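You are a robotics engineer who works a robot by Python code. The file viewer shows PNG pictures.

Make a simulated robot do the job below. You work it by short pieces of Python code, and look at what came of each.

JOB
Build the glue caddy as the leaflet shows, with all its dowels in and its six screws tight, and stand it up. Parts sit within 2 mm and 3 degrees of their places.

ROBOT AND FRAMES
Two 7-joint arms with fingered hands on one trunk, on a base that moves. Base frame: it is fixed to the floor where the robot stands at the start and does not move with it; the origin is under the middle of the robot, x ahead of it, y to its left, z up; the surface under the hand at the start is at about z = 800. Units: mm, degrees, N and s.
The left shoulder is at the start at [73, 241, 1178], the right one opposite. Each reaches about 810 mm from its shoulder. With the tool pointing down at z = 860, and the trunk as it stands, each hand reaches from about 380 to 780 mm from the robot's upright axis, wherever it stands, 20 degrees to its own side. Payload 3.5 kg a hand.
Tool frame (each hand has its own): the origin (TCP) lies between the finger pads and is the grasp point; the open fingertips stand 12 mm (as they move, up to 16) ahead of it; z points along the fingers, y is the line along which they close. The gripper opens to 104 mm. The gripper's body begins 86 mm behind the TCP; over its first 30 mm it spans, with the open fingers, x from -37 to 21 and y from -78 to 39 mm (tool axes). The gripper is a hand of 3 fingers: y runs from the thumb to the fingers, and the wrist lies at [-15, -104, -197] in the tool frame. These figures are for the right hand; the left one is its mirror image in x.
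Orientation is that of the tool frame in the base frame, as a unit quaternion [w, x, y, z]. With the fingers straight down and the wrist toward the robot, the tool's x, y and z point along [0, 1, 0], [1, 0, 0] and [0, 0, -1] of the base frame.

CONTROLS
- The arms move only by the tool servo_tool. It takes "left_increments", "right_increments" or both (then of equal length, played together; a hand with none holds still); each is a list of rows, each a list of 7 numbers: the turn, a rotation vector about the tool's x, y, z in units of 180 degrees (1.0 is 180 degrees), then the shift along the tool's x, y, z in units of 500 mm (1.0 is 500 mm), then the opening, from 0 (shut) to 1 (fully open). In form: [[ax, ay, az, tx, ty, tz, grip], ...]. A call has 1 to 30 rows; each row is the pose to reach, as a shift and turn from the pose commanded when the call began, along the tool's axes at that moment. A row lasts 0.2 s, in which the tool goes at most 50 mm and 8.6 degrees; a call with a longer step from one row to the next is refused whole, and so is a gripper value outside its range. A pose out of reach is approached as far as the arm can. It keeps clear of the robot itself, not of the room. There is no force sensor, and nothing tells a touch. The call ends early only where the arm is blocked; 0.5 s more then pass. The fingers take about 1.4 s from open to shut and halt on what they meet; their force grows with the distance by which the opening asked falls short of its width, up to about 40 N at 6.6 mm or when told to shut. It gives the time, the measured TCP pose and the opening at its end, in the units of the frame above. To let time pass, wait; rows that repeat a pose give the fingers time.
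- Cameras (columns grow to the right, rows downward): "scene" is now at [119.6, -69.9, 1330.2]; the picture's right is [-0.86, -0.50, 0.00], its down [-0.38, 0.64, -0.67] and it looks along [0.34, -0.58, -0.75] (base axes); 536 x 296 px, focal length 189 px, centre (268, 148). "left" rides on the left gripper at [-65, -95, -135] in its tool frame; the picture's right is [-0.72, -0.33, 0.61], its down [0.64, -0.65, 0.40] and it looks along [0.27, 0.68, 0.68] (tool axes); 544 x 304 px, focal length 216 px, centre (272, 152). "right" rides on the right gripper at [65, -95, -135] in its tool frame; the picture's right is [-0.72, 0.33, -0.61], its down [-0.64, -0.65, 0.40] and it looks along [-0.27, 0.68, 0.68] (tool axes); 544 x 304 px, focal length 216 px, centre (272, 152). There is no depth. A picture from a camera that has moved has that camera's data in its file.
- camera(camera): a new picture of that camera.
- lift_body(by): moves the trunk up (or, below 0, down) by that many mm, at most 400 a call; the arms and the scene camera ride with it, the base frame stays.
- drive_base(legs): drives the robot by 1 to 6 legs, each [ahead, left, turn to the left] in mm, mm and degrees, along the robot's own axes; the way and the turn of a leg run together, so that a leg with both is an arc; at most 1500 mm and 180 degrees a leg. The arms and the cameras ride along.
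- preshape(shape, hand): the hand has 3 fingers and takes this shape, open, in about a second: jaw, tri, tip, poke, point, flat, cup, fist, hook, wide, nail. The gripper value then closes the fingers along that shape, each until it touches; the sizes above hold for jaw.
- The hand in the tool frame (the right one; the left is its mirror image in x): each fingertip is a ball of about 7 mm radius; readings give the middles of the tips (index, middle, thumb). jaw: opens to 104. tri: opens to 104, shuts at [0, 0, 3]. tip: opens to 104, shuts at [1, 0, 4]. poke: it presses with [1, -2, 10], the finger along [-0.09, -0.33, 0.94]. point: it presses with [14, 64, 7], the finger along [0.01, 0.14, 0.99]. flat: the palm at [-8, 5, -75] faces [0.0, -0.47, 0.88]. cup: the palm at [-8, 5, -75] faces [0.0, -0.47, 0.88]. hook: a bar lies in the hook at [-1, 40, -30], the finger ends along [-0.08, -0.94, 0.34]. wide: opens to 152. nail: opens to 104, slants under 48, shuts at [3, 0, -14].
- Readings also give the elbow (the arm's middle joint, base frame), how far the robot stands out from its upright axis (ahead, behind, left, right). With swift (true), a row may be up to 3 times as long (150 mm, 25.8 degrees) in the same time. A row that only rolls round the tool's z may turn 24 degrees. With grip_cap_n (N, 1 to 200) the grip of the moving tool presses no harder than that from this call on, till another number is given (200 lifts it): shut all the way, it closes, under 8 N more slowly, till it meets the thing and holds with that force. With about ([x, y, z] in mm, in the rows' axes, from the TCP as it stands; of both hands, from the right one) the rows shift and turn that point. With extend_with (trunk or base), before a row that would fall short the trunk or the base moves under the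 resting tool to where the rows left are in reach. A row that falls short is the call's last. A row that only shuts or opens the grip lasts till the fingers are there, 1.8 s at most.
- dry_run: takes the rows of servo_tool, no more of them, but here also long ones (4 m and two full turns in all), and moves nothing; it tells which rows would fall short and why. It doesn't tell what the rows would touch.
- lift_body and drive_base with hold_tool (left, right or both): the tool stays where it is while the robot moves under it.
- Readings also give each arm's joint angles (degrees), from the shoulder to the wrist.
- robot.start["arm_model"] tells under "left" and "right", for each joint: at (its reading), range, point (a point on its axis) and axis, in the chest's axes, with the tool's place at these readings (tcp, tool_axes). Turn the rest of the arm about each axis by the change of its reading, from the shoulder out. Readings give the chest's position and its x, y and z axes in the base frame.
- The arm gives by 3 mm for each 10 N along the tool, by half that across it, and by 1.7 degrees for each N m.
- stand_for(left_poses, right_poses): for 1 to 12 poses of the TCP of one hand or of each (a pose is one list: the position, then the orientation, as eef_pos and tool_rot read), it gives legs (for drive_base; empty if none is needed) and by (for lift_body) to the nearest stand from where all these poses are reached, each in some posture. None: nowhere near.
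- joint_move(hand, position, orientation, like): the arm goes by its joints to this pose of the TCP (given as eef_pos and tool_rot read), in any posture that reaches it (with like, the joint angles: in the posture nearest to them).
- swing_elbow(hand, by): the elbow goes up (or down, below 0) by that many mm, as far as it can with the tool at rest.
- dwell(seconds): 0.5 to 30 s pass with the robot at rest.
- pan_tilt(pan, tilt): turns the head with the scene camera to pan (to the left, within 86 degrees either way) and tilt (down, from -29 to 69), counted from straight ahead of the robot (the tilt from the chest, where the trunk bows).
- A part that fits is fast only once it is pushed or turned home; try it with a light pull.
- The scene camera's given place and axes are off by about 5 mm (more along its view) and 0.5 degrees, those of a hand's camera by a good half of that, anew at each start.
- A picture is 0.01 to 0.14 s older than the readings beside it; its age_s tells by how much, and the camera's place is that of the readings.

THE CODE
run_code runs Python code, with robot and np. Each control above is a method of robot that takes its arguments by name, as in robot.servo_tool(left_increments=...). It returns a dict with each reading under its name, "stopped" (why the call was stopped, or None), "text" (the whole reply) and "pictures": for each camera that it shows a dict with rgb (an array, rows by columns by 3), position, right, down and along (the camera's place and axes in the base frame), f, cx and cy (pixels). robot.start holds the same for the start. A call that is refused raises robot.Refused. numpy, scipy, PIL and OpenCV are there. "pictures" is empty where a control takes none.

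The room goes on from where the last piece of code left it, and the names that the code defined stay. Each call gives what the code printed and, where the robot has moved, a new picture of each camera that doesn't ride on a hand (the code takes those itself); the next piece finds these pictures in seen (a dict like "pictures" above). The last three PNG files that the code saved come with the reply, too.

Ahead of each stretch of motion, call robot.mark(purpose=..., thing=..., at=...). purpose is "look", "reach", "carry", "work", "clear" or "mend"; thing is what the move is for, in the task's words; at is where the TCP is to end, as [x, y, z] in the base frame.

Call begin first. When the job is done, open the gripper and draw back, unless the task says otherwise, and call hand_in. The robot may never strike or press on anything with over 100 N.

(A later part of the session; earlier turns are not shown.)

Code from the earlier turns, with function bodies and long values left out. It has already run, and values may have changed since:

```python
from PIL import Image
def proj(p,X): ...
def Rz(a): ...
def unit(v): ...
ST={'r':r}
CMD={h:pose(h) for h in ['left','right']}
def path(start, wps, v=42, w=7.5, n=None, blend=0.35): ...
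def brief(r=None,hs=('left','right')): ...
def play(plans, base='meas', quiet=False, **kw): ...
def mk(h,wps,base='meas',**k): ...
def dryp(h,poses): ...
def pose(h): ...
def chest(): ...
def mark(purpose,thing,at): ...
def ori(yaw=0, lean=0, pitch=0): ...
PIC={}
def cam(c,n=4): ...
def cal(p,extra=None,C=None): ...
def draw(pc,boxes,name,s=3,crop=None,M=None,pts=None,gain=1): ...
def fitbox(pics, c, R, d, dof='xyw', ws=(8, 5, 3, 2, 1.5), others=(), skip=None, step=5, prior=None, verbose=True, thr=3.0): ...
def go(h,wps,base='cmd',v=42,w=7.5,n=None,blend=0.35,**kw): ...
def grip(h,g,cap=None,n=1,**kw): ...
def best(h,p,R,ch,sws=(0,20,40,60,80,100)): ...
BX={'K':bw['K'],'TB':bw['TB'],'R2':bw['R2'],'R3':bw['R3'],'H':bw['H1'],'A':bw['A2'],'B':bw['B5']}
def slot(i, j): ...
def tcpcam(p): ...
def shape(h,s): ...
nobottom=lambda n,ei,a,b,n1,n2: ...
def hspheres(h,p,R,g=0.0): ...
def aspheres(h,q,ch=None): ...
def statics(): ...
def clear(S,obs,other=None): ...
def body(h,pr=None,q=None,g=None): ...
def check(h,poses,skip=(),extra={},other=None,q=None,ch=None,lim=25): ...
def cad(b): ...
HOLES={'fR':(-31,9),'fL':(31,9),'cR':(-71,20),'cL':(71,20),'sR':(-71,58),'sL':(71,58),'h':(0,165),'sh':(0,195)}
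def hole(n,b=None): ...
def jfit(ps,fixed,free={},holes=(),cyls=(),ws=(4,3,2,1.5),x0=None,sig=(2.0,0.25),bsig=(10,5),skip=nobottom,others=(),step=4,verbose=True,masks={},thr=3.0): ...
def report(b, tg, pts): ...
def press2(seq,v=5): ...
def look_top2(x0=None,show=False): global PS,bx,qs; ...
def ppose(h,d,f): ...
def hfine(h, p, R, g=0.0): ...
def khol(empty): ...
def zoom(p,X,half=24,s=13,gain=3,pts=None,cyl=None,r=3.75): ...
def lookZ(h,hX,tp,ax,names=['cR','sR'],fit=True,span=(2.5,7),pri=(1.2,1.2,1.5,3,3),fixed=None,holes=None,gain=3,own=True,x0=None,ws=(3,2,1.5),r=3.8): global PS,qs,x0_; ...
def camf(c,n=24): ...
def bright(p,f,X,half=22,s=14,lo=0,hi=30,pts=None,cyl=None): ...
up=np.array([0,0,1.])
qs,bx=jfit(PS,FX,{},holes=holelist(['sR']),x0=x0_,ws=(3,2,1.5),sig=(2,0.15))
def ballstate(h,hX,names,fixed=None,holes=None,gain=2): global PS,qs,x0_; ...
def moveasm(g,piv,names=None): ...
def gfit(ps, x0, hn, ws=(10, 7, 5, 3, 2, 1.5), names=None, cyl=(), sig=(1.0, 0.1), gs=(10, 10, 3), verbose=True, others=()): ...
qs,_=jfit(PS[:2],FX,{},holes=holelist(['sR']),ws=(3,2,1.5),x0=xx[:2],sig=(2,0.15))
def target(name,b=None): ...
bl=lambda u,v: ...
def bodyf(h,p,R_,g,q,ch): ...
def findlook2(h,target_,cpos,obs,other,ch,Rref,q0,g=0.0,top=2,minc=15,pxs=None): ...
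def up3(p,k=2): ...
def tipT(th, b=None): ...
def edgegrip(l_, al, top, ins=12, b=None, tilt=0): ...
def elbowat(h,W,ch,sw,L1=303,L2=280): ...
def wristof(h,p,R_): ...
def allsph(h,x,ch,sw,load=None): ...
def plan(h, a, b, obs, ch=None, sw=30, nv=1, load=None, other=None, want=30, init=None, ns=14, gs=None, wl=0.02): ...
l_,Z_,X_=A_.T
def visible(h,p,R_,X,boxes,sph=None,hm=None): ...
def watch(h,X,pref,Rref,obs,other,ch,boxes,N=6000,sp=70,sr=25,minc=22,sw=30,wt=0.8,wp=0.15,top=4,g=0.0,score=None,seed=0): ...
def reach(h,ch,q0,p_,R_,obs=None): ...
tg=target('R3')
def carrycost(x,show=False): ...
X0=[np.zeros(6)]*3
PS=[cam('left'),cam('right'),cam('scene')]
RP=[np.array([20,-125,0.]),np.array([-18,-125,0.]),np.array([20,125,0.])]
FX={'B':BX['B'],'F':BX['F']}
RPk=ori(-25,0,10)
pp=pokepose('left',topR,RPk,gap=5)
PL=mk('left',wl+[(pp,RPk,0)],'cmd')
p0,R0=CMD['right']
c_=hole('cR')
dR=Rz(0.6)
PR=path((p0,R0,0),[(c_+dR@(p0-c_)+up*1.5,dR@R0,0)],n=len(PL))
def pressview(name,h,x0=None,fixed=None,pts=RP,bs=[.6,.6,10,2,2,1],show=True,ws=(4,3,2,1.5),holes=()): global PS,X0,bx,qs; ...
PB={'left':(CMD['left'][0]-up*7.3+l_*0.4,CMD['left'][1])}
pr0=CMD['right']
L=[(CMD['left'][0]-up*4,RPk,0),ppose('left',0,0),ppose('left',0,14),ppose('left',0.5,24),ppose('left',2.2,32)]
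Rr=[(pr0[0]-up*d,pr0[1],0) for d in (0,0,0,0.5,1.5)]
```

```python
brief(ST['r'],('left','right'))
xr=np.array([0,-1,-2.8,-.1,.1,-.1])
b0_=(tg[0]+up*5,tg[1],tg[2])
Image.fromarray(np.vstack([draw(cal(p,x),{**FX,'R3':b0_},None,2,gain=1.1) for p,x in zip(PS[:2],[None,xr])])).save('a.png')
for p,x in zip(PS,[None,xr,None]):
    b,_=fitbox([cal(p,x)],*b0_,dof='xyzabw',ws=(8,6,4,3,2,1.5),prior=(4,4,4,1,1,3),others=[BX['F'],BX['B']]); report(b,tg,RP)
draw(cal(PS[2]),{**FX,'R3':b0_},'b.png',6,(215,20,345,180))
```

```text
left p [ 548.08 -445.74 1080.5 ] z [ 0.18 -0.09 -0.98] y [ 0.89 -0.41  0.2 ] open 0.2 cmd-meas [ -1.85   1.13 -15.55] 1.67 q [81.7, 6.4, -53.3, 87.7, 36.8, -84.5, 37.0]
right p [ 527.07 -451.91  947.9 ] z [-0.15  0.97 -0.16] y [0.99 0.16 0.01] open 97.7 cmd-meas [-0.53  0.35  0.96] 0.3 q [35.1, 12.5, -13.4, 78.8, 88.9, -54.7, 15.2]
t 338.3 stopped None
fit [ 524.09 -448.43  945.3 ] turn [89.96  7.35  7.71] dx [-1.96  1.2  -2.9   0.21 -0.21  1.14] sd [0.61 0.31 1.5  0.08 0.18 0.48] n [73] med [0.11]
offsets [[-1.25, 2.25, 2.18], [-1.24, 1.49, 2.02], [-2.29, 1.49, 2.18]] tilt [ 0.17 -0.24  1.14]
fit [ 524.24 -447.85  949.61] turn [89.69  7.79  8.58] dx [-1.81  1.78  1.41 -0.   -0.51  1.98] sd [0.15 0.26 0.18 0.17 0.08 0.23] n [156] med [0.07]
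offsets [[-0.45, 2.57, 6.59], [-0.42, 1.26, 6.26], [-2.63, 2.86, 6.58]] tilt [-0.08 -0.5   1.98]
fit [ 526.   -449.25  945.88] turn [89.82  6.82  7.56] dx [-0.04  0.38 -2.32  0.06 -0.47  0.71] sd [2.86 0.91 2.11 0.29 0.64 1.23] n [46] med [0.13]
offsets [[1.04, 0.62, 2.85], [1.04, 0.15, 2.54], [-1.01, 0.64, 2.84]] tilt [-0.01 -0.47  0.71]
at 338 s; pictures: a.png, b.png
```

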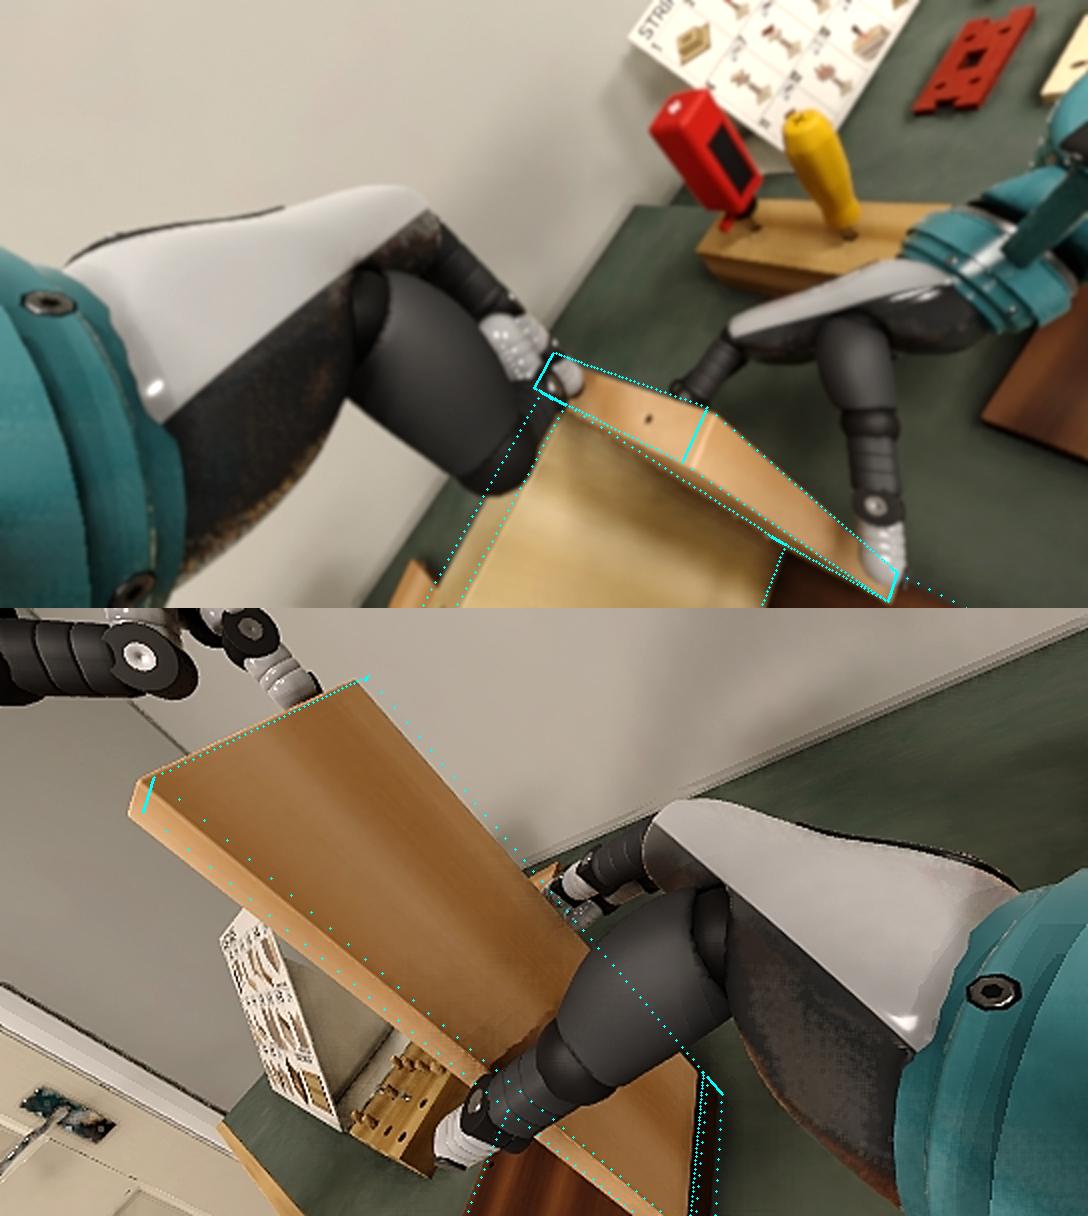

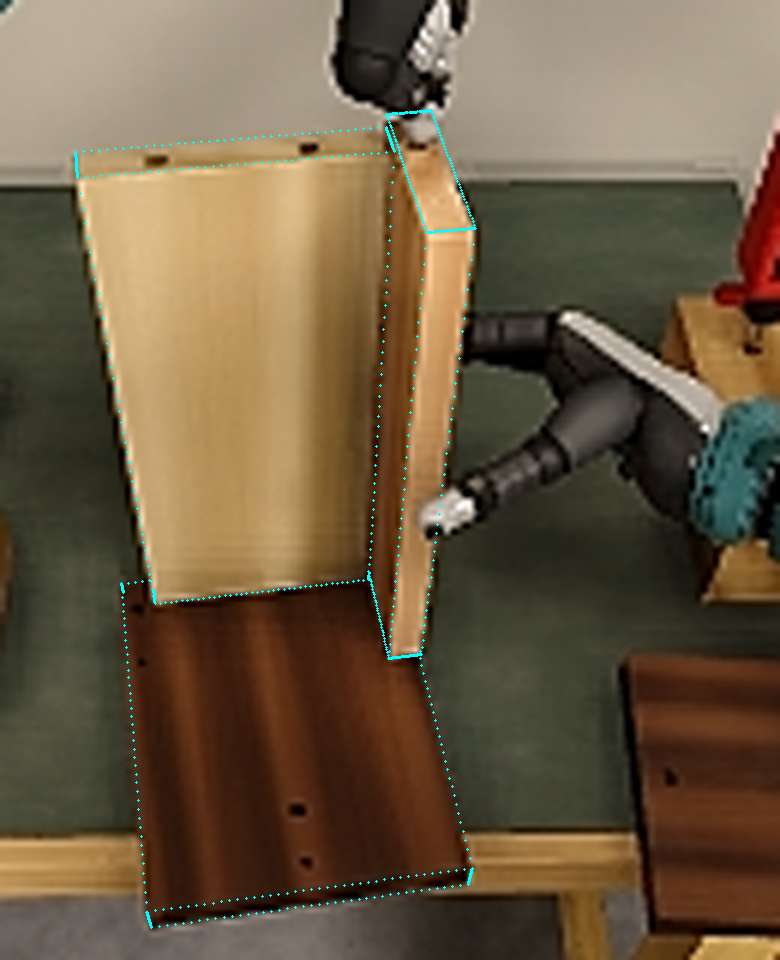

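```python
sv={k:BX[k] for k in('B','F','R3')}
xs=np.array([.2,-.3,-1.5,0,.05,.2])
b,_=fitbox([cal(PS[2],xs)],*BX['B'],ws=(3,2,1.5),skip=nobottom,others=[BX['F'],b0_])
b,_=fitbox([cal(PS[2],xs)],*BX['F'],dof='xyabw',ws=(3,2,1.5),others=[BX['B'],b0_])
b,_=fitbox([cal(PS[0])],*BX['F'],dof='xyw',ws=(5,3,2,1.5),others=[BX['B'],b0_])
b,_=fitbox([cal(PIC['l52'])],*BX['F'],dof='xyw',ws=(5,3,2,1.5),others=[BX['B'],b0_])
b,_=fitbox([cal(PIC['r52'],xr)],*(tg[0]+up*12.6,tg[1],tg[2]),dof='xyzabw',ws=(8,6,4,3,2,1.5),prior=(4,4,4,1,1,3),others=[BX['F'],BX['B']]); report(b,tg,RP)
b,_=fitbox([cal(PIC['l52'])],*(tg[0]+up*12.6,tg[1],tg[2]),dof='xyzabw',ws=(8,6,4,3,2,1.5),prior=(4,4,4,1,1,3),others=[BX['F'],BX['B']]); report(b,tg,RP)
Image.fromarray(np.hstack([draw(cal(p),{},None,7,(215,165,375,304),gain=1.2) for p in (PIC['l52'],PS[0])])).save('a.png')
```

```text
fit [ 443.22 -390.24  809.2 ] turn [  0.     0.   -81.47] dx [-8.11 -1.29  0.08] sd [0.8  0.8  0.62] n [32] med [0.1]
fit [ 547.65 -374.2   943.2 ] turn [ 73.38 -62.48 -62.68] dx [1.37 0.65 0.12 0.05 0.6 ] sd [0.91 0.59 0.44 0.41 1.47] n [56] med [0.18]
fit [ 543.87 -373.54  943.2 ] turn [ 73.32 -62.59 -62.59] dx [-2.41  1.31  0.58] sd [0.28 0.28 0.62] n [39] med [0.2]
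fit [ 547.57 -374.14  943.2 ] turn [ 73.06 -63.03 -63.03] dx [ 1.29  0.7  -0.02] sd [0.26 0.31 0.59] n [37] med [0.17]
fit [ 526.85 -449.07  955.55] turn [89.77  7.8   7.99] dx [ 0.81  0.56 -0.25  0.03 -0.12  1.61] sd [0.16 0.27 0.19 0.17 0.08 0.23] n [155] med [0.08]
offsets [[1.14, 1.03, 12.39], [1.15, -0.04, 12.31], [0.61, 0.97, 12.39]] tilt [ 0.01 -0.12  1.61]
fit [ 526.73 -449.09  955.68] turn [89.77  7.19  7.44] dx [ 0.68  0.54 -0.12 -0.   -0.16  0.87] sd [0.62 0.34 1.65 0.08 0.18 0.53] n [71] med [0.15]
offsets [[1.1, 0.69, 12.54], [1.1, 0.11, 12.43], [0.41, 0.79, 12.53]] tilt [-0.03 -0.16  0.87]
at 338 s; pictures: none, as the robot has not moved
```

```python
play({'left':[ppose('left',d,4.3*(5.2+d)) for d in (8.6,9.8,11,12,12.8,13.4)]},'cmd')
print(ST['r']['left_fingertips'])
PS=[cam('left'),cam('right'),cam('scene')]
b,_=fitbox([cal(PS[1],xr)],tg[0]+[-2,1.8,1],Rz(1.8)@tg[1],tg[2],dof='xyzabw',ws=(8,6,4,3,2,1.5),prior=(4,4,4,1,1,3),others=[BX['F'],BX['B']]); report(b,tg,RP)
Image.fromarray(np.vstack([up3(p) for p in PS[:2]])).save('a.png'); draw(cal(PS[2]),{},'b.png',6,(215,20,345,180))
```

```text
left p [ 547.24 -445.   1076.5 ] z [ 0.2  -0.1  -0.98] y [ 0.88 -0.41  0.22] open 0.2 cmd-meas [ -1.84   0.77 -25.16] 2.62 q [80.5, 7.0, -53.5, 88.6, 35.8, -83.3, 37.2]
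t 339.9 stopped None
[[-1.8, -1.5, 3.1], [8.4, -4.0, -47.4], [-6.4, -3.1, -40.8]]
fit [ 525.1  -449.42  943.3 ] turn [89.56  8.09  8.38] dx [ 1.06 -1.59 -0.9  -0.15 -0.2   0.24] sd [0.17 0.28 0.17 0.17 0.08 0.24] n [146] med [0.08]
offsets [[-0.53, 0.67, 0.16], [-0.51, -0.68, 0.05], [-1.29, 1.44, 0.16]] tilt [-0.18 -0.17  2.04]
at 340 s; pictures: scene, a.png, b.png
```

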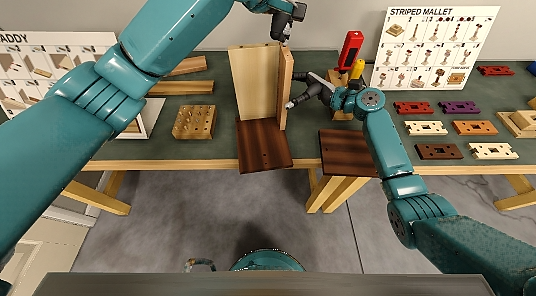

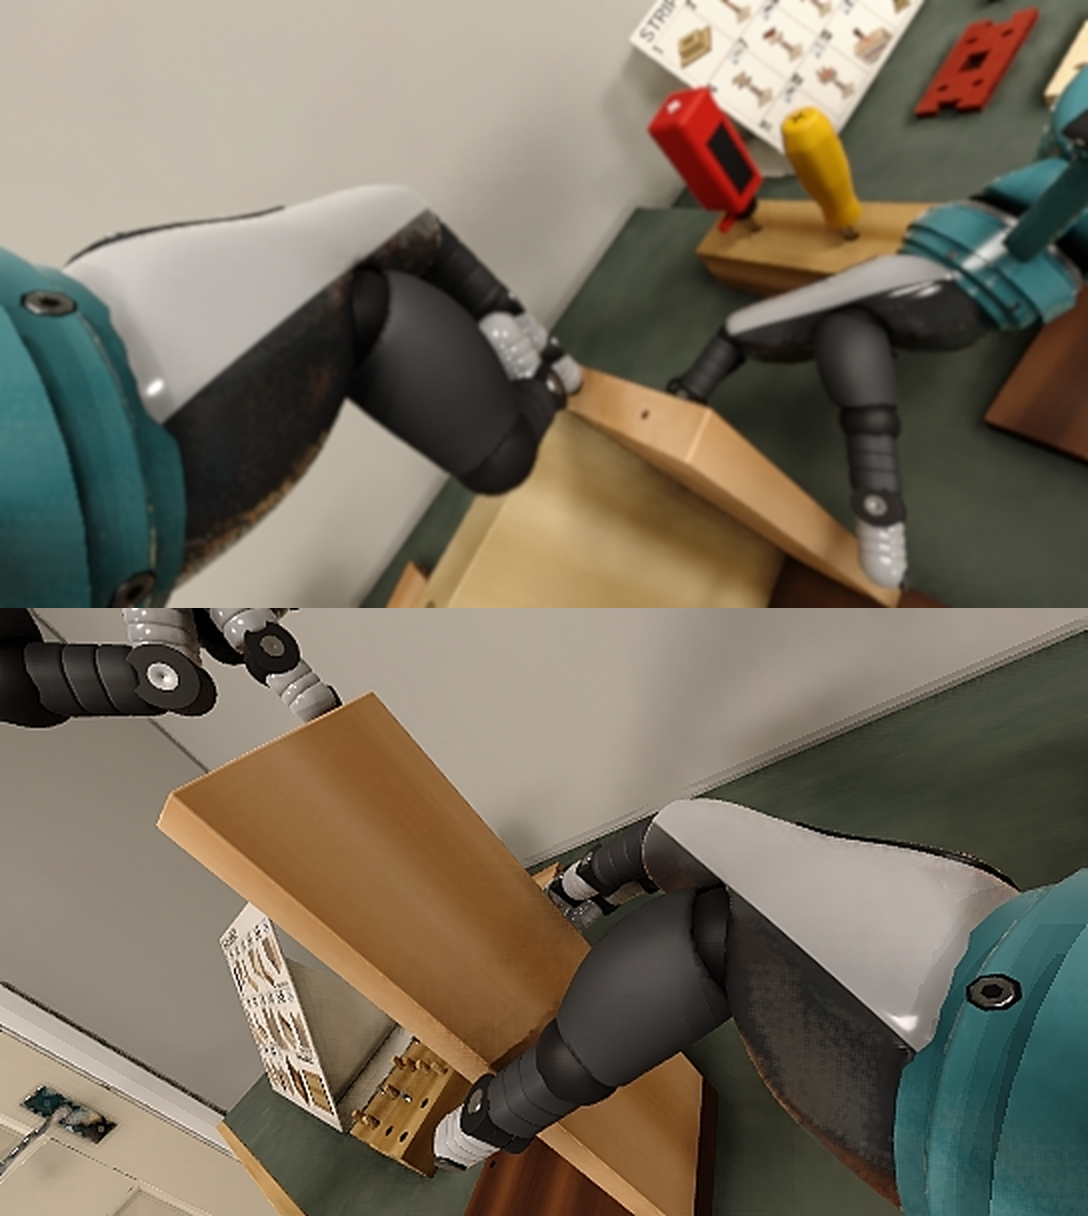

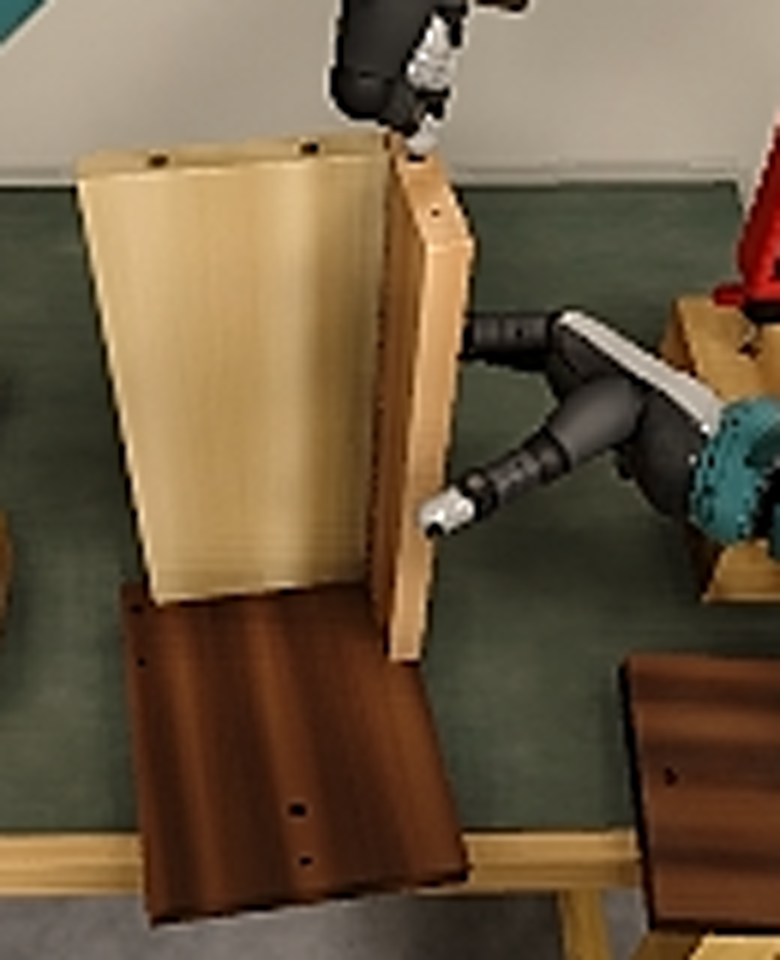

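```python
mark('clear','front rail',PB['left'][0]+up*5)
play({'left':[ppose('left',13,55),ppose('left',13,25),ppose('left',12,0),(PB['left'][0]+[-8,3,3],RPk,0)]},'cmd')
BX['R3']=tg; ASM=['B','F','R3']
PS=[cam('left',6),cam('right',6),cam('scene',6)]
X0=gfit(PS,[np.zeros(6),xr,xs],[],ws=(4,3,2,1.5)); FX={'B':BX['B'],'F':BX['F']}
ball=pressview('R3','left',x0=X0,ws=(3,2,1.5),bs=[.6,.6,3,1,1,2]); print(np.round(X0,2))
```

```text
left p [ 541.29 -441.65 1093.  ] z [ 0.16 -0.07 -0.98] y [ 0.89 -0.42  0.18] open 0.2 cmd-meas [-1.35 -0.76 -0.67] 0.28 q [83.3, 6.2, -52.2, 88.1, 38.5, -87.8, 36.5]
t 341.1 stopped None
assembly moved [-0.23 -0.83 -0.01] now [ 451.09 -389.77  809.2 ] [  0.    0.  -81.6]
offsets [[-0.12, 0.41, -0.59], [-0.12, -0.01, -0.6], [-0.18, -0.31, -0.59]] tilt [ 0.17 -0.01  0.64]
[-1.6, 0.6, 3.2] ball in board [ 17.2 149.6  -3.1] cmd-true [-1.8  0.9 -3. ] cmd-meas [-1.4 -0.8 -0.7]
[[-0.11 -1.43 -1.62 -0.05 -0.08  0.01]
 [ 0.55 -0.02 -2.48 -0.14  0.13 -0.13]
 [ 0.31 -0.29 -0.91 -0.04  0.13  0.17]]
at 341 s; pictures: scene, a.png
```

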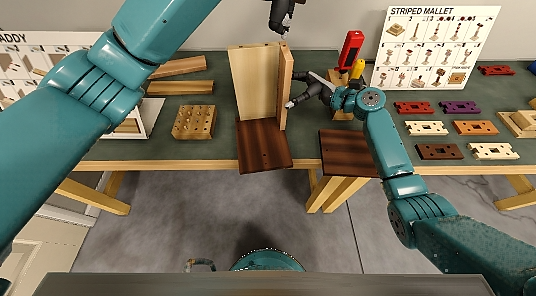

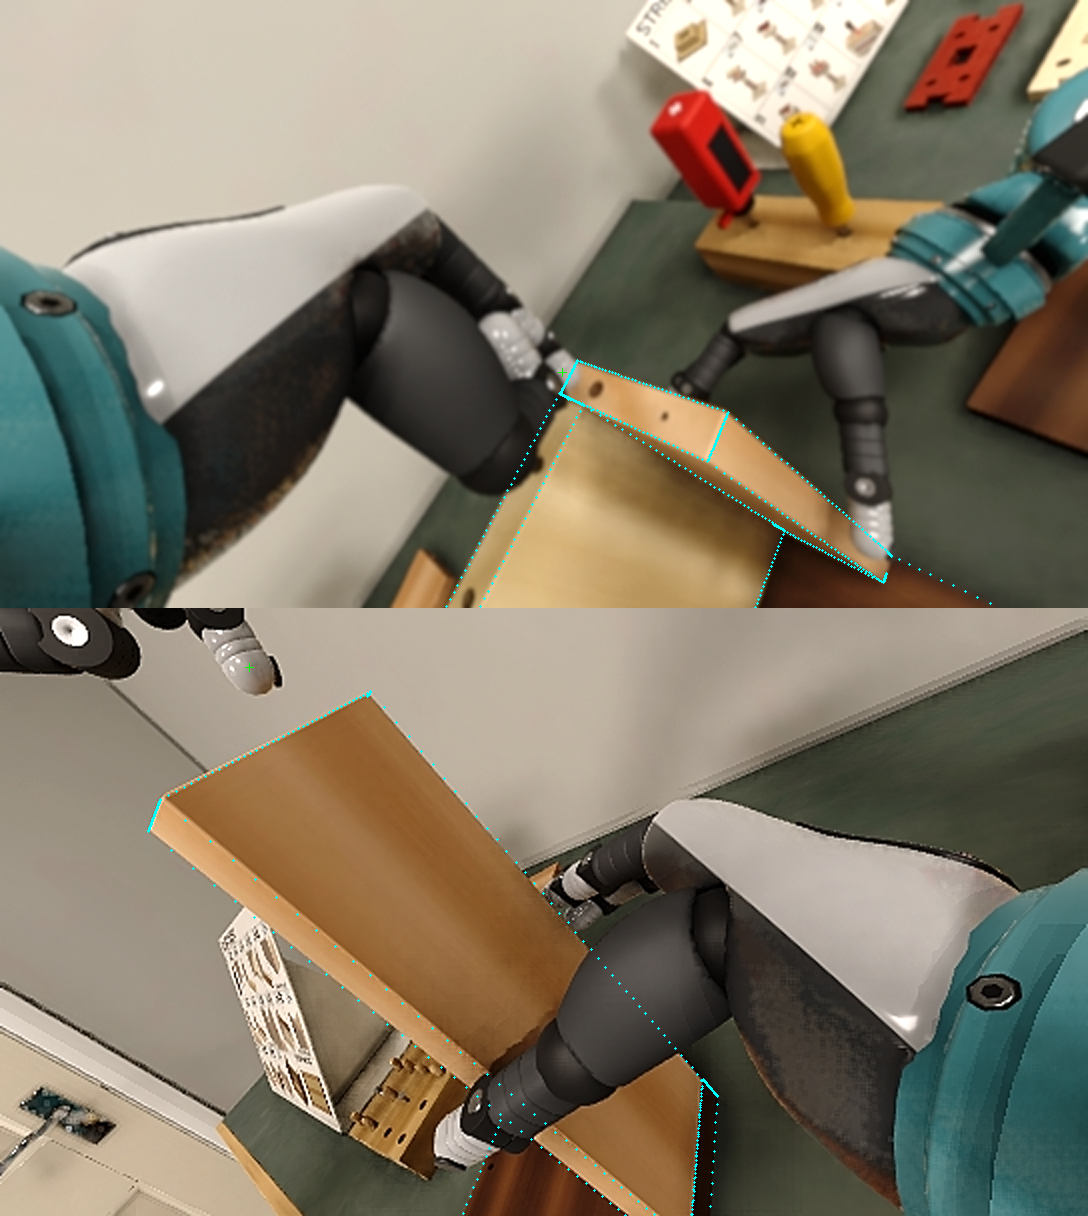

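```python
BX['R3']=target('R3')
pk=PIC['l46']; qk,_=jfit([pk],{'K':BX['K']},{},holes=khol([(0,0),(0,1),(1,0)]),ws=(5,3,2,1.5),sig=(2,0.15)); qk=qk[0]
ims=[]
for ij in [(1,1),(3,0),(3,1),(3,2)]:
    X=slot(*ij); ims.append(zoom(qk,X+up*7,half=16,s=12,gain=1.3,pts=[X,X+up*10,X+up*14])[0])
Image.fromarray(np.hstack(ims)).save('a.png')
def crop(p,X,hw,hh,s,gain=1.2):
    uv=proj(p,X).astype(int); x0=max(0,uv[0]-hw); y0=max(0,uv[1]-hh); print(x0,y0,s,round(np.linalg.norm(X-p['position']))); return draw(p,{},None,s,(x0,y0,x0+2*hw,y0+2*hh),gain=gain)
for k,p in PIC.items():
    X=np.array([683,-668,930.]); uv=proj(p,X); d=np.linalg.norm(X-p['position'])
    if 10<uv[0]<530 and 10<uv[1]<294 and (X-p['position'])@p['along']>0 and d<480: print(k,uv.round(0),round(d),p['position'].round(0))
```

```text
left [ 1.57 -2.07  2.62 -0.46 -0.31 -0.24] [(88, 0.18), (6, 0.11), 0]
r1 [388. 188.] 426 [ 405. -385. 1085.]
r2 [451. 187.] 422 [ 409. -355. 1005.]
r3 [467. 146.] 411 [ 378. -395.  966.]
r6 [417.  46.] 401 [ 469. -330.  951.]
r8 [401. 157.] 388 [ 466. -364. 1038.]
r9 [418. 221.] 340 [ 568. -367. 1038.]
r13 [221. 165.] 386 [ 463. -673. 1247.]
r33 [477. 206.] 405 [ 443. -347.  988.]
r34 [497. 200.] 404 [ 439. -347.  965.]
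r35 [463. 219.] 407 [ 454. -342. 1008.]
r46 [515. 289.] 258 [ 462. -544.  885.]
l52 [367.  99.] 443 [ 416. -454. 1212.]
at 341 s; pictures: a.png
```

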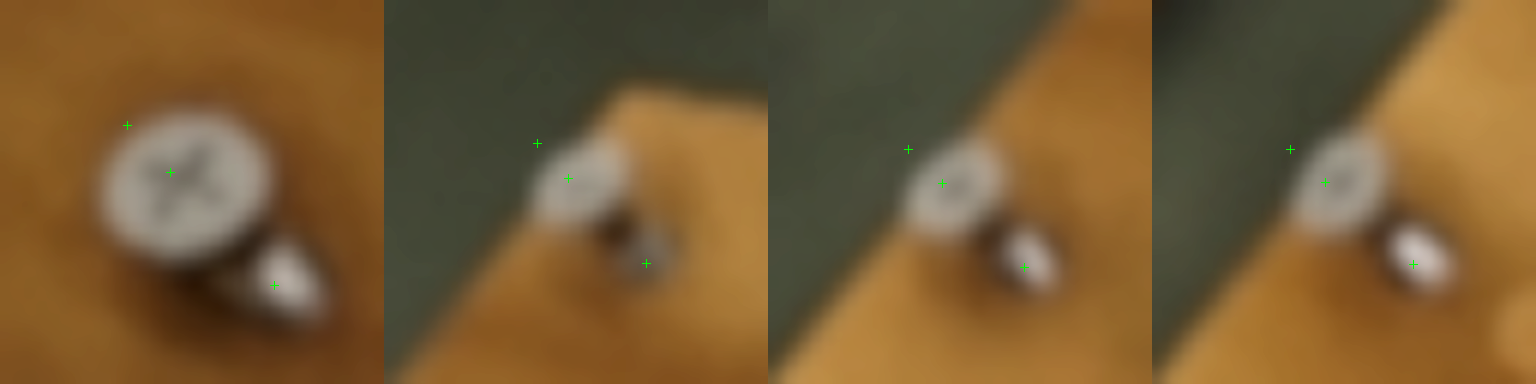

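```python
PIC['l53']=PS[0]; PIC['s53']=PS[2]
X=np.array([683,-668,950.])
def cropw(p,X,half=70,s=4,gain=1.2,boxes={},pts=None):
    uv=proj(p,X).astype(int); x0=int(np.clip(uv[0]-half,0,p['rgb'].shape[1]-2*half)); y0=int(np.clip(uv[1]-half,0,p['rgb'].shape[0]-2*half)); return draw(p,boxes,None,s,(x0,y0,x0+2*half,y0+2*half),gain=gain,pts=pts)
ks=['r9','r8','r3','r13','l53','s53']
ims=[cropw(cal(PIC[k]),X,80,3.25) for k in ks]
Image.fromarray(np.vstack([np.hstack(ims[:3]),np.hstack(ims[3:])])).save('a.png')
Image.fromarray(np.hstack([draw(PIC['r46'],{},None,4,(380,180,544,304),gain=1.5)])).save('b.png')
```

```text
at 341 s; pictures: a.png, b.png
```

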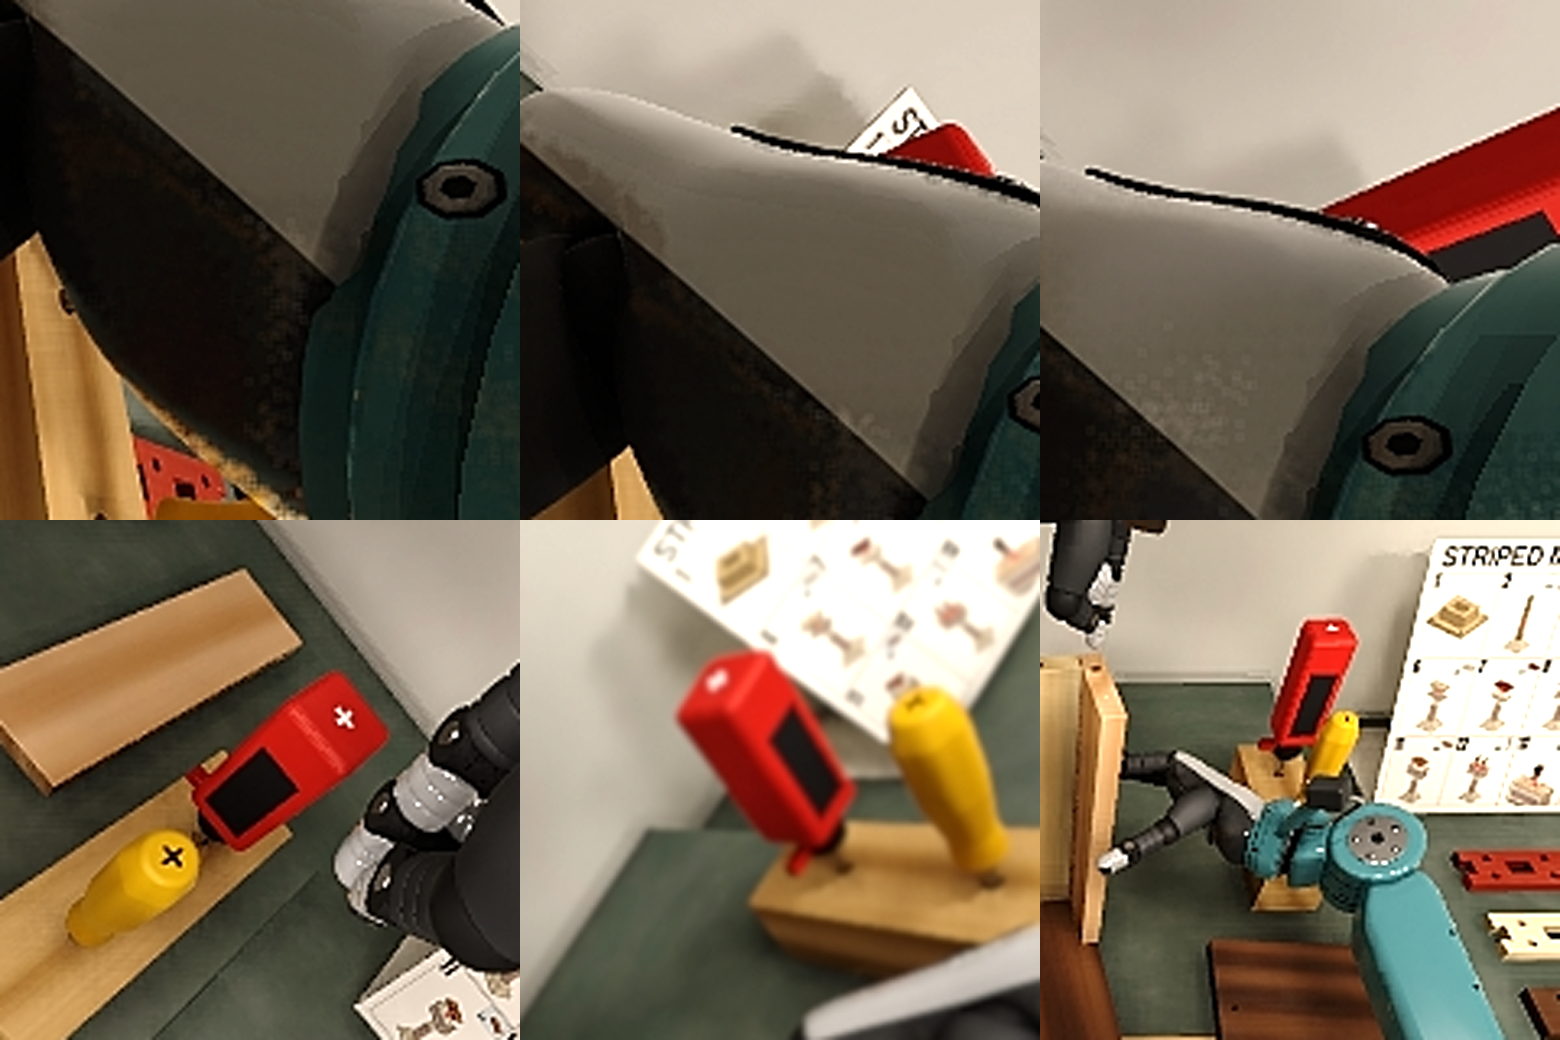

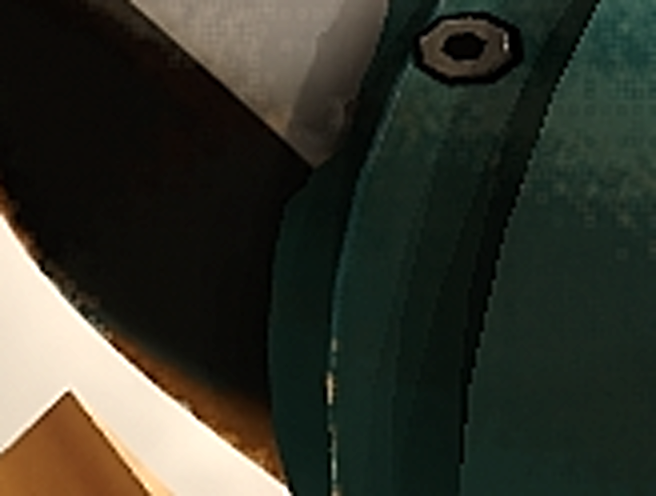

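```python
def tipped(th,names=None): f=tipT(th); return {k:(*f(BX[k][0],BX[k][1]),BX[k][2]) for k in names or ASM}
def outer(n,b=None):
    O_,A_=cad(b or BX['B']); return O_+A_@[*HOLES[n],-18],A_[:,2]
U=tipped(90); hX,ax_=outer('sR',U['B']); print(hX,ax_,{k:v[0].round(0) for k,v in U.items()})
ST0={**statics(),'A':BX['A'],'H':BX['H'],'R2':BX['R2']}
sweepB={f'{k}{t}':v for t in (0,30,60,90) for k,v in tipped(t).items()}
ch2=chest()
def screwpose(h,hX,ax,phi,L):
    # coaxial hold, head L mm before the hole; phi: thumb rolled up from the handshake pose
    s=unit(np.cross(ax,up))*(1 if h=='left' else -1); y=s*np.cos(np.radians(phi))-up*np.sin(np.radians(phi)); R_=np.array([np.cross(y,ax),y,ax]).T
    return hX-ax*L-R_@[0,2,3.5],R_
for phi in (35,50):
    ps_=screwpose('left',hX,ax_,phi,22); print(phi,ps_[0].round(0),{k:round(v) for k,v in clear(hspheres('left',*ps_,0.1),{**ST0,**U}).items() if v<40},best('left',*ps_,ch2,sws=(20,40,60))[:3])
ps_=screwpose('left',hX,ax_,35,42); qs_=best('left',*ps_,ch2,sws=(40,))[0][2]
othL=np.vstack([hspheres('left',*ps_,0.1),aspheres('left',qs_,ch2)])
Xs=np.array([hX,hX-ax_*30,hX+up*15,hX-up*15])
Rr0=ori(40,8,40); print(Rr0.round(2))
W=watch('right',Xs,np.array([620,-510,870.]),Rr0,{**ST0,**sweepB},othL[3:],ch2,[],wt=2,top=3,g=0.3,minc=25,score=lambda c:max(0,140-np.linalg.norm(c['position']-hX))*1.5)
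for w in W: reach('right',ch2,ST['r']['right_joint angles'],*w,ST0)
```

```text
[ 565.37 -444.61  858.2 ] [ 0.99  0.15 -0.  ] {'B': array([ 564., -373.,  905.]), 'F': array([ 696., -353.,  809.]), 'R3': array([ 707., -424.,  840.])}
35 [ 540. -447.  859.] {'table': 23, 'B': 14, 'R3': 31} [(34, 60, array([ 54.,  11., -83.,  87., -21., -53., -39.])), (30, 40, array([ 41.,   7., -66.,  87., -24., -47., -56.])), (23, 20, array([ 30.,   0., -50.,  87., -25., -41., -74.]))]
50 [ 540. -447.  860.] {'table': 17, 'B': 13, 'R3': 31} [(30, 60, array([ 57.,   7., -83.,  85., -11., -62., -56.])), (27, 40, array([ 44.,   4., -67.,  85., -18., -58., -72.])), (20, 20, array([ 33.,  -3., -51.,  85., -23., -53., -88.]))]
[[-0.71  0.59  0.4 ]
 [ 0.7   0.49  0.52]
 [ 0.11  0.64 -0.76]]
156 tcp [ 644. -490.  863.] z [ 0.44  0.45 -0.78] y [0.67 0.42 0.62] cam [ 482. -538.  917.] dist 134 turn 8
157 tcp [ 647. -495.  872.] z [ 0.52  0.47 -0.71] y [0.59 0.4  0.7 ] cam [ 480. -545.  907.] dist 135 turn 9
157 tcp [ 643. -493.  866.] z [ 0.51  0.47 -0.72] y [0.62 0.39 0.68] cam [ 476. -540.  905.] dist 134 turn 9
  q [ 45.  10. -22.  61.  75. -31. -49.] jm 33 err 0.0 elbow [ 223. -690.  959.] {}
  q [ 43.   8. -16.  61.  83. -32. -66.] jm 31 err 0.0 elbow [ 215. -680.  951.] {}
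  q [ 42.   9. -18.  62.  81. -29. -60.] jm 32 err 0.0 elbow [ 211. -684.  948.] {}
at 341 s; pictures: none, as the robot has not moved
```

```python
obsN={**ST0,**{k:BX[k] for k in ASM}}
WR=(W[0][0]+[0,-4,2],W[0][1])
gE=edgegrip(45,-55,'fingers',ins=14); preE=(gE[0]-gE[1][:,2]*40,gE[1],0)
a=(*CMD['left'],0)
wl=plan('left',a,preE,obsN,ch2,sw=30,nv=2,other=body('right')[:3],want=35,init=[(np.array([450,-380,1075.]),ori(-30,0,35),0),(np.array([365,-335,900.]),ori(-42,0,70),0)])
PL=mk('left',wl,'cmd'); qq=check('left',PL,lim=40)
pr,Rr_=CMD['right']; a=(pr-Rr_[:,2]*35,Rr_,0.98)
wr=[a]+plan('right',a,(*WR,0.3),obsN,ch2,sw=30,nv=1,want=25)
PR=mk('right',wr,'cmd',n=len(PL)); check('right',PR,lim=40)
```

```text
via [([483.0, -400.0, 1104.0], 6), ([312.0, -305.0, 875.0], 2)] viol 0.1
left rows 15 ikerr 0.0 jmargin 7 q [ -2.  12. -20.  70. -15.  76.  24.] elbow [  -3. -114.  884.] {'table': (30, 14), 'R3': (13, 0), 'B': (-7, 14), 'F': (15, 0)}
via [([550.0, -515.0, 918.0], 3)] viol 0.2
right rows 15 ikerr 0.0 jmargin 34 q [ 45.  11. -22.  62.  75. -31. -49.] elbow [ 222. -693.  959.] {'table': (38, 14), 'TB': (37, 14), 'yellow': (25, 14), 'R3': (11, 0), 'F': (21, 0)}
at 341 s; pictures: none, as the robot has not moved
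```

```python
O_,A_=cad(BX['B']); l_,Z_,X_=A_.T
preE=(gE[0]+Z_*48,gE[1],0)
wl=plan('left',(*CMD['left'],0),preE,obsN,ch2,sw=30,nv=2,other=body('right')[:3],want=35,init=wl[:2])
PL=mk('left',wl,'cmd'); qq=check('left',PL,lim=40); dryp('left',PL)
wr=[(pr-Rr_[:,2]*35,Rr_,0.98),(wr[1][0]+[0,4,0],wr[1][1],0.5),(*WR,0.25)]
PR=mk('right',wr,'cmd',n=len(PL)); check('right',PR,lim=40)
```

```text
via [([490.0, -404.0, 1101.0], 1), ([285.0, -314.0, 869.0], 1)] viol 0.1
left rows 16 ikerr 0.0 jmargin 7 q [ -5.   8. -22.  72. -17.  74.  21.] elbow [ -18. -132.  883.] {'R3': (12, 0), 'B': (15, 15), 'F': (15, 0)}
every row is in reach
left fingertips at the last pose, as now bent (base frame): [[148.0, -457.0, 810.0], [139.0, -406.0, 805.0], [127.0, -417.0, 806.0]]
right rows 16 ikerr 0.0 jmargin 34 q [ 45.  11. -23.  62.  75. -31. -49.] elbow [ 222. -694.  960.] {'TB': (37, 15), 'yellow': (25, 15), 'R3': (10, 0), 'F': (20, 0)}
at 341 s; pictures: scene
```

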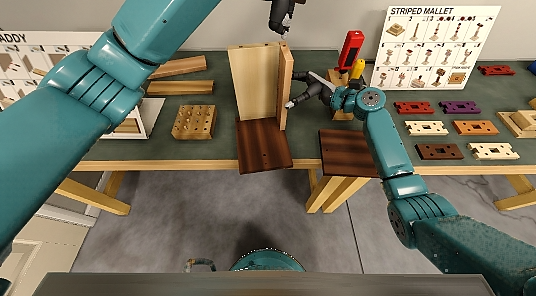

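```python
mark('reach','first end panel',gE[0])
play({'left':PL,'right':PR},'cmd',grip_cap_n=200)
shape('left','jaw')
PS=[cam('left'),cam('right'),cam('scene')]; PIC['l54'],PIC['r54']=PS[:2]
Image.fromarray(np.vstack([draw(cal(p),{k:BX[k] for k in ASM},None,2,gain=1.2) for p in PS[:2]])).save('a.png')
```

```text
left p [ 306.93 -365.58  809.8 ] z [ 0.69 -0.73 -0.  ] y [ 0. -0.  1.] open 0.2 cmd-meas [ 0.06 -0.06 -0.6 ] 0.17 q [-4.7, 8.1, -22.2, 71.0, -17.1, 74.5, 20.8]
right p [ 645.51 -494.61  865.6 ] z [ 0.44  0.45 -0.78] y [0.67 0.41 0.62] open 23.4 cmd-meas [-1.37  0.27 -0.85] 0.12 q [45.5, 10.6, -22.0, 60.9, 75.5, -31.4, -49.7]
t 345.7 stopped None
jaw 95.4 [[-4.9, 53.3, 3.1], [11.4, 56.2, 4.3], [-0.1, -56.0, 1.9]]
at 347 s; pictures: scene, a.png
```

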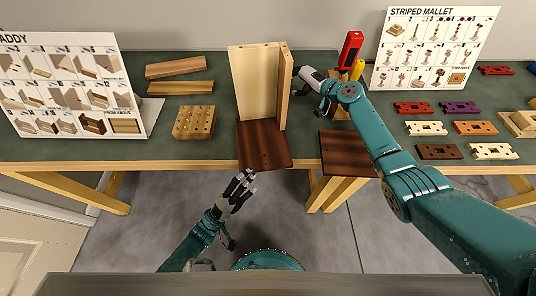

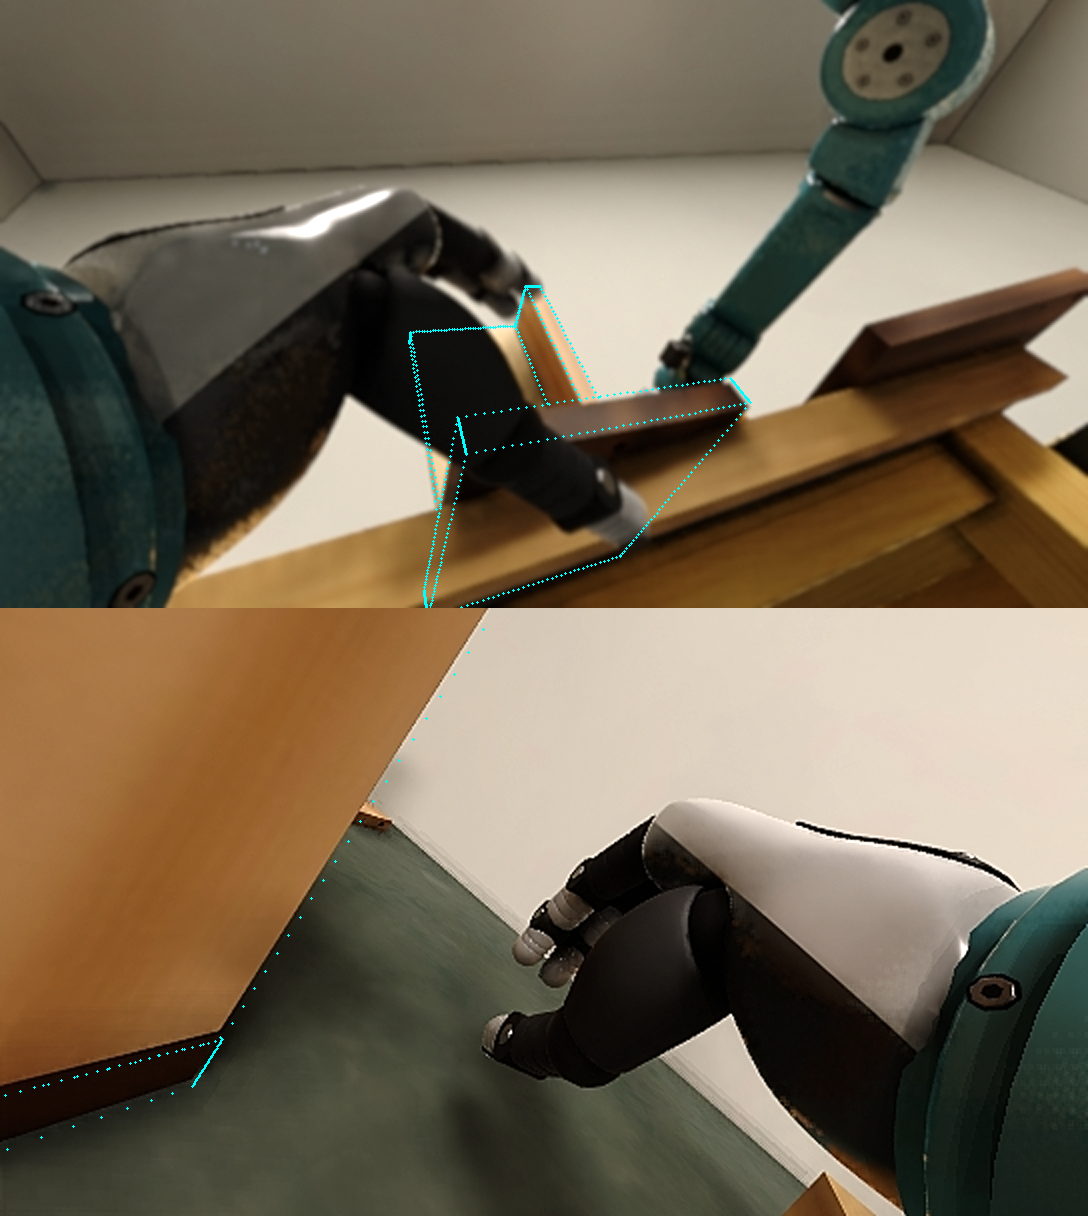

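```python
go('left',[(gE[0]+Z_*14,gE[1],0.55),(gE[0],gE[1],0.36)],v=20)
grip('left',0.0,cap=30)
def tippath(g,th0,th1,b,step=5.5,bias=0.8):
    n=int(np.ceil(abs(th1-th0)/step))+1; wt=np.ones(n); wt[0]=.5; wt[-1]=.35; wt[-2]=.75; ths=th0+(th1-th0)*np.cumsum(wt)/wt.sum(); o=[]
    for t in ths: p_,R_=tipT(t,b)(*g); o.append((p_-up*bias*np.sin(np.radians(t*2))**2,R_,0))
    return o
Bflat=BX['B']; gC=CMD['left']
PT=tippath(gC,0,90,Bflat); check('left',PT,skip=ASM,lim=40)
mark('work','caddy',PT[-1][0])
play({'left':tippath(gC,0,25,Bflat)},'cmd')
PS=[cam('left'),cam('right'),cam('scene')]
Image.fromarray(np.vstack([draw(cal(p),tipped(25),None,2,gain=1.2) for p in PS[:2]])).save('a.png')
```

```text
left p [ 354.78 -357.39  808.9 ] z [ 0.69 -0.73 -0.  ] y [-0. -0.  1.] open 36.5 cmd-meas [-0.3  -1.21  0.3 ] 0.13 q [3.2, 7.6, -21.8, 64.0, -16.1, 74.8, 23.2]
t 349.0 stopped None
left p [ 354.24 -357.93  809.5 ] z [ 0.69 -0.73  0.  ] y [-0.  0.  1.] open 10.2 cmd-meas [ 0.24 -0.67 -0.3 ] 0.08 q [3.3, 7.5, -21.8, 63.9, -16.1, 74.9, 23.2]
t 350.9 stopped None
tips [[-7.5, 12.2, 4.5], [11.1, 13.2, 3.5], [-0.5, -14.2, 1.9]]
left rows 18 ikerr 0.0 jmargin 20 q [ 46.  27. -29. 101.  47. -56.  64.] elbow [213. -42. 980.] {'table': (9, 0)}
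left p [ 376.27 -354.91  890.5 ] z [ 0.63 -0.73 -0.24] y [0.42 0.06 0.9 ] open 9.4 cmd-meas [ 0.13 -0.45  0.22] 0.3 q [-6.8, 18.4, -24.9, 105.6, -5.6, 27.5, 38.2]
t 352.6 stopped None
at 353 s; pictures: scene, a.png
```

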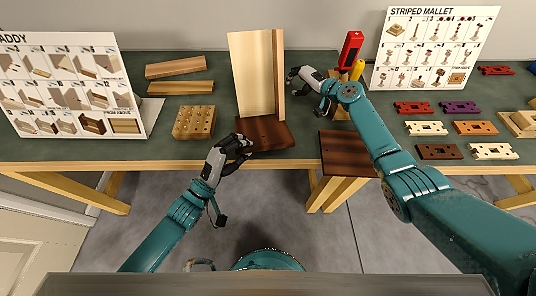

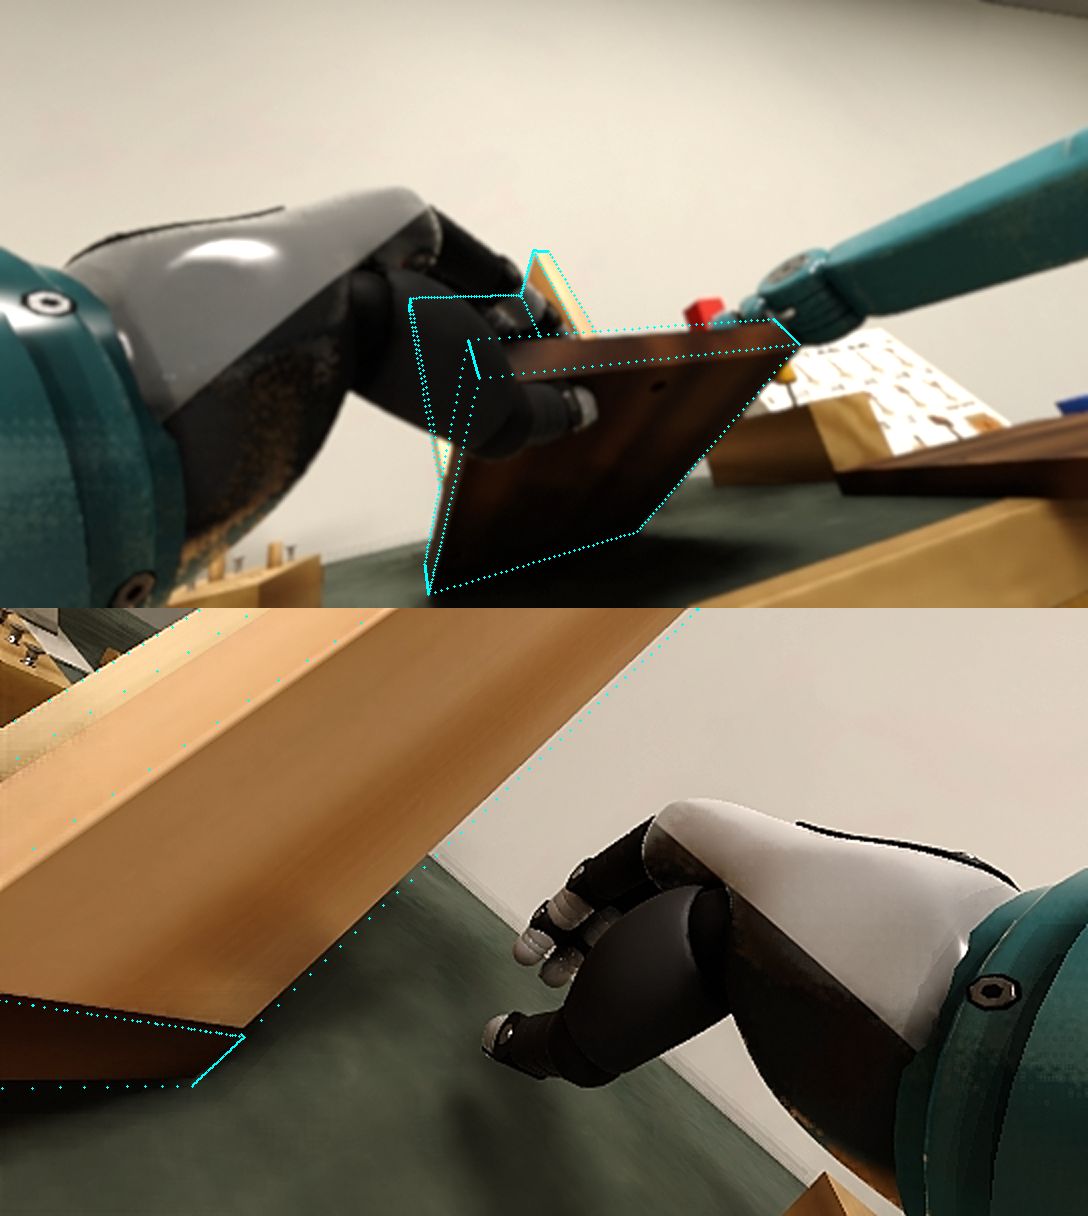

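```python
play({'left':tippath(gC,25,89.7,Bflat)},'cmd')
PS=[cam('left'),cam('right'),cam('scene')]; U=tipped(90)
Image.fromarray(np.vstack([draw(cal(p),U,None,2,gain=1.4,pts=[outer(n,U['B'])[0] for n in('sR','sL','sh')]) for p in PS[:2]])).save('a.png')
```

```text
left p [ 556.95 -329.08  997.2 ] z [ 0.12 -0.81 -0.57] y [0.99 0.15 0.  ] open 8.7 cmd-meas [-0.71  0.39 -0.96] 0.17 q [44.8, 25.6, -27.5, 101.3, 46.3, -57.5, 63.2]
t 355.7 stopped None
at 356 s; pictures: scene, a.png
```

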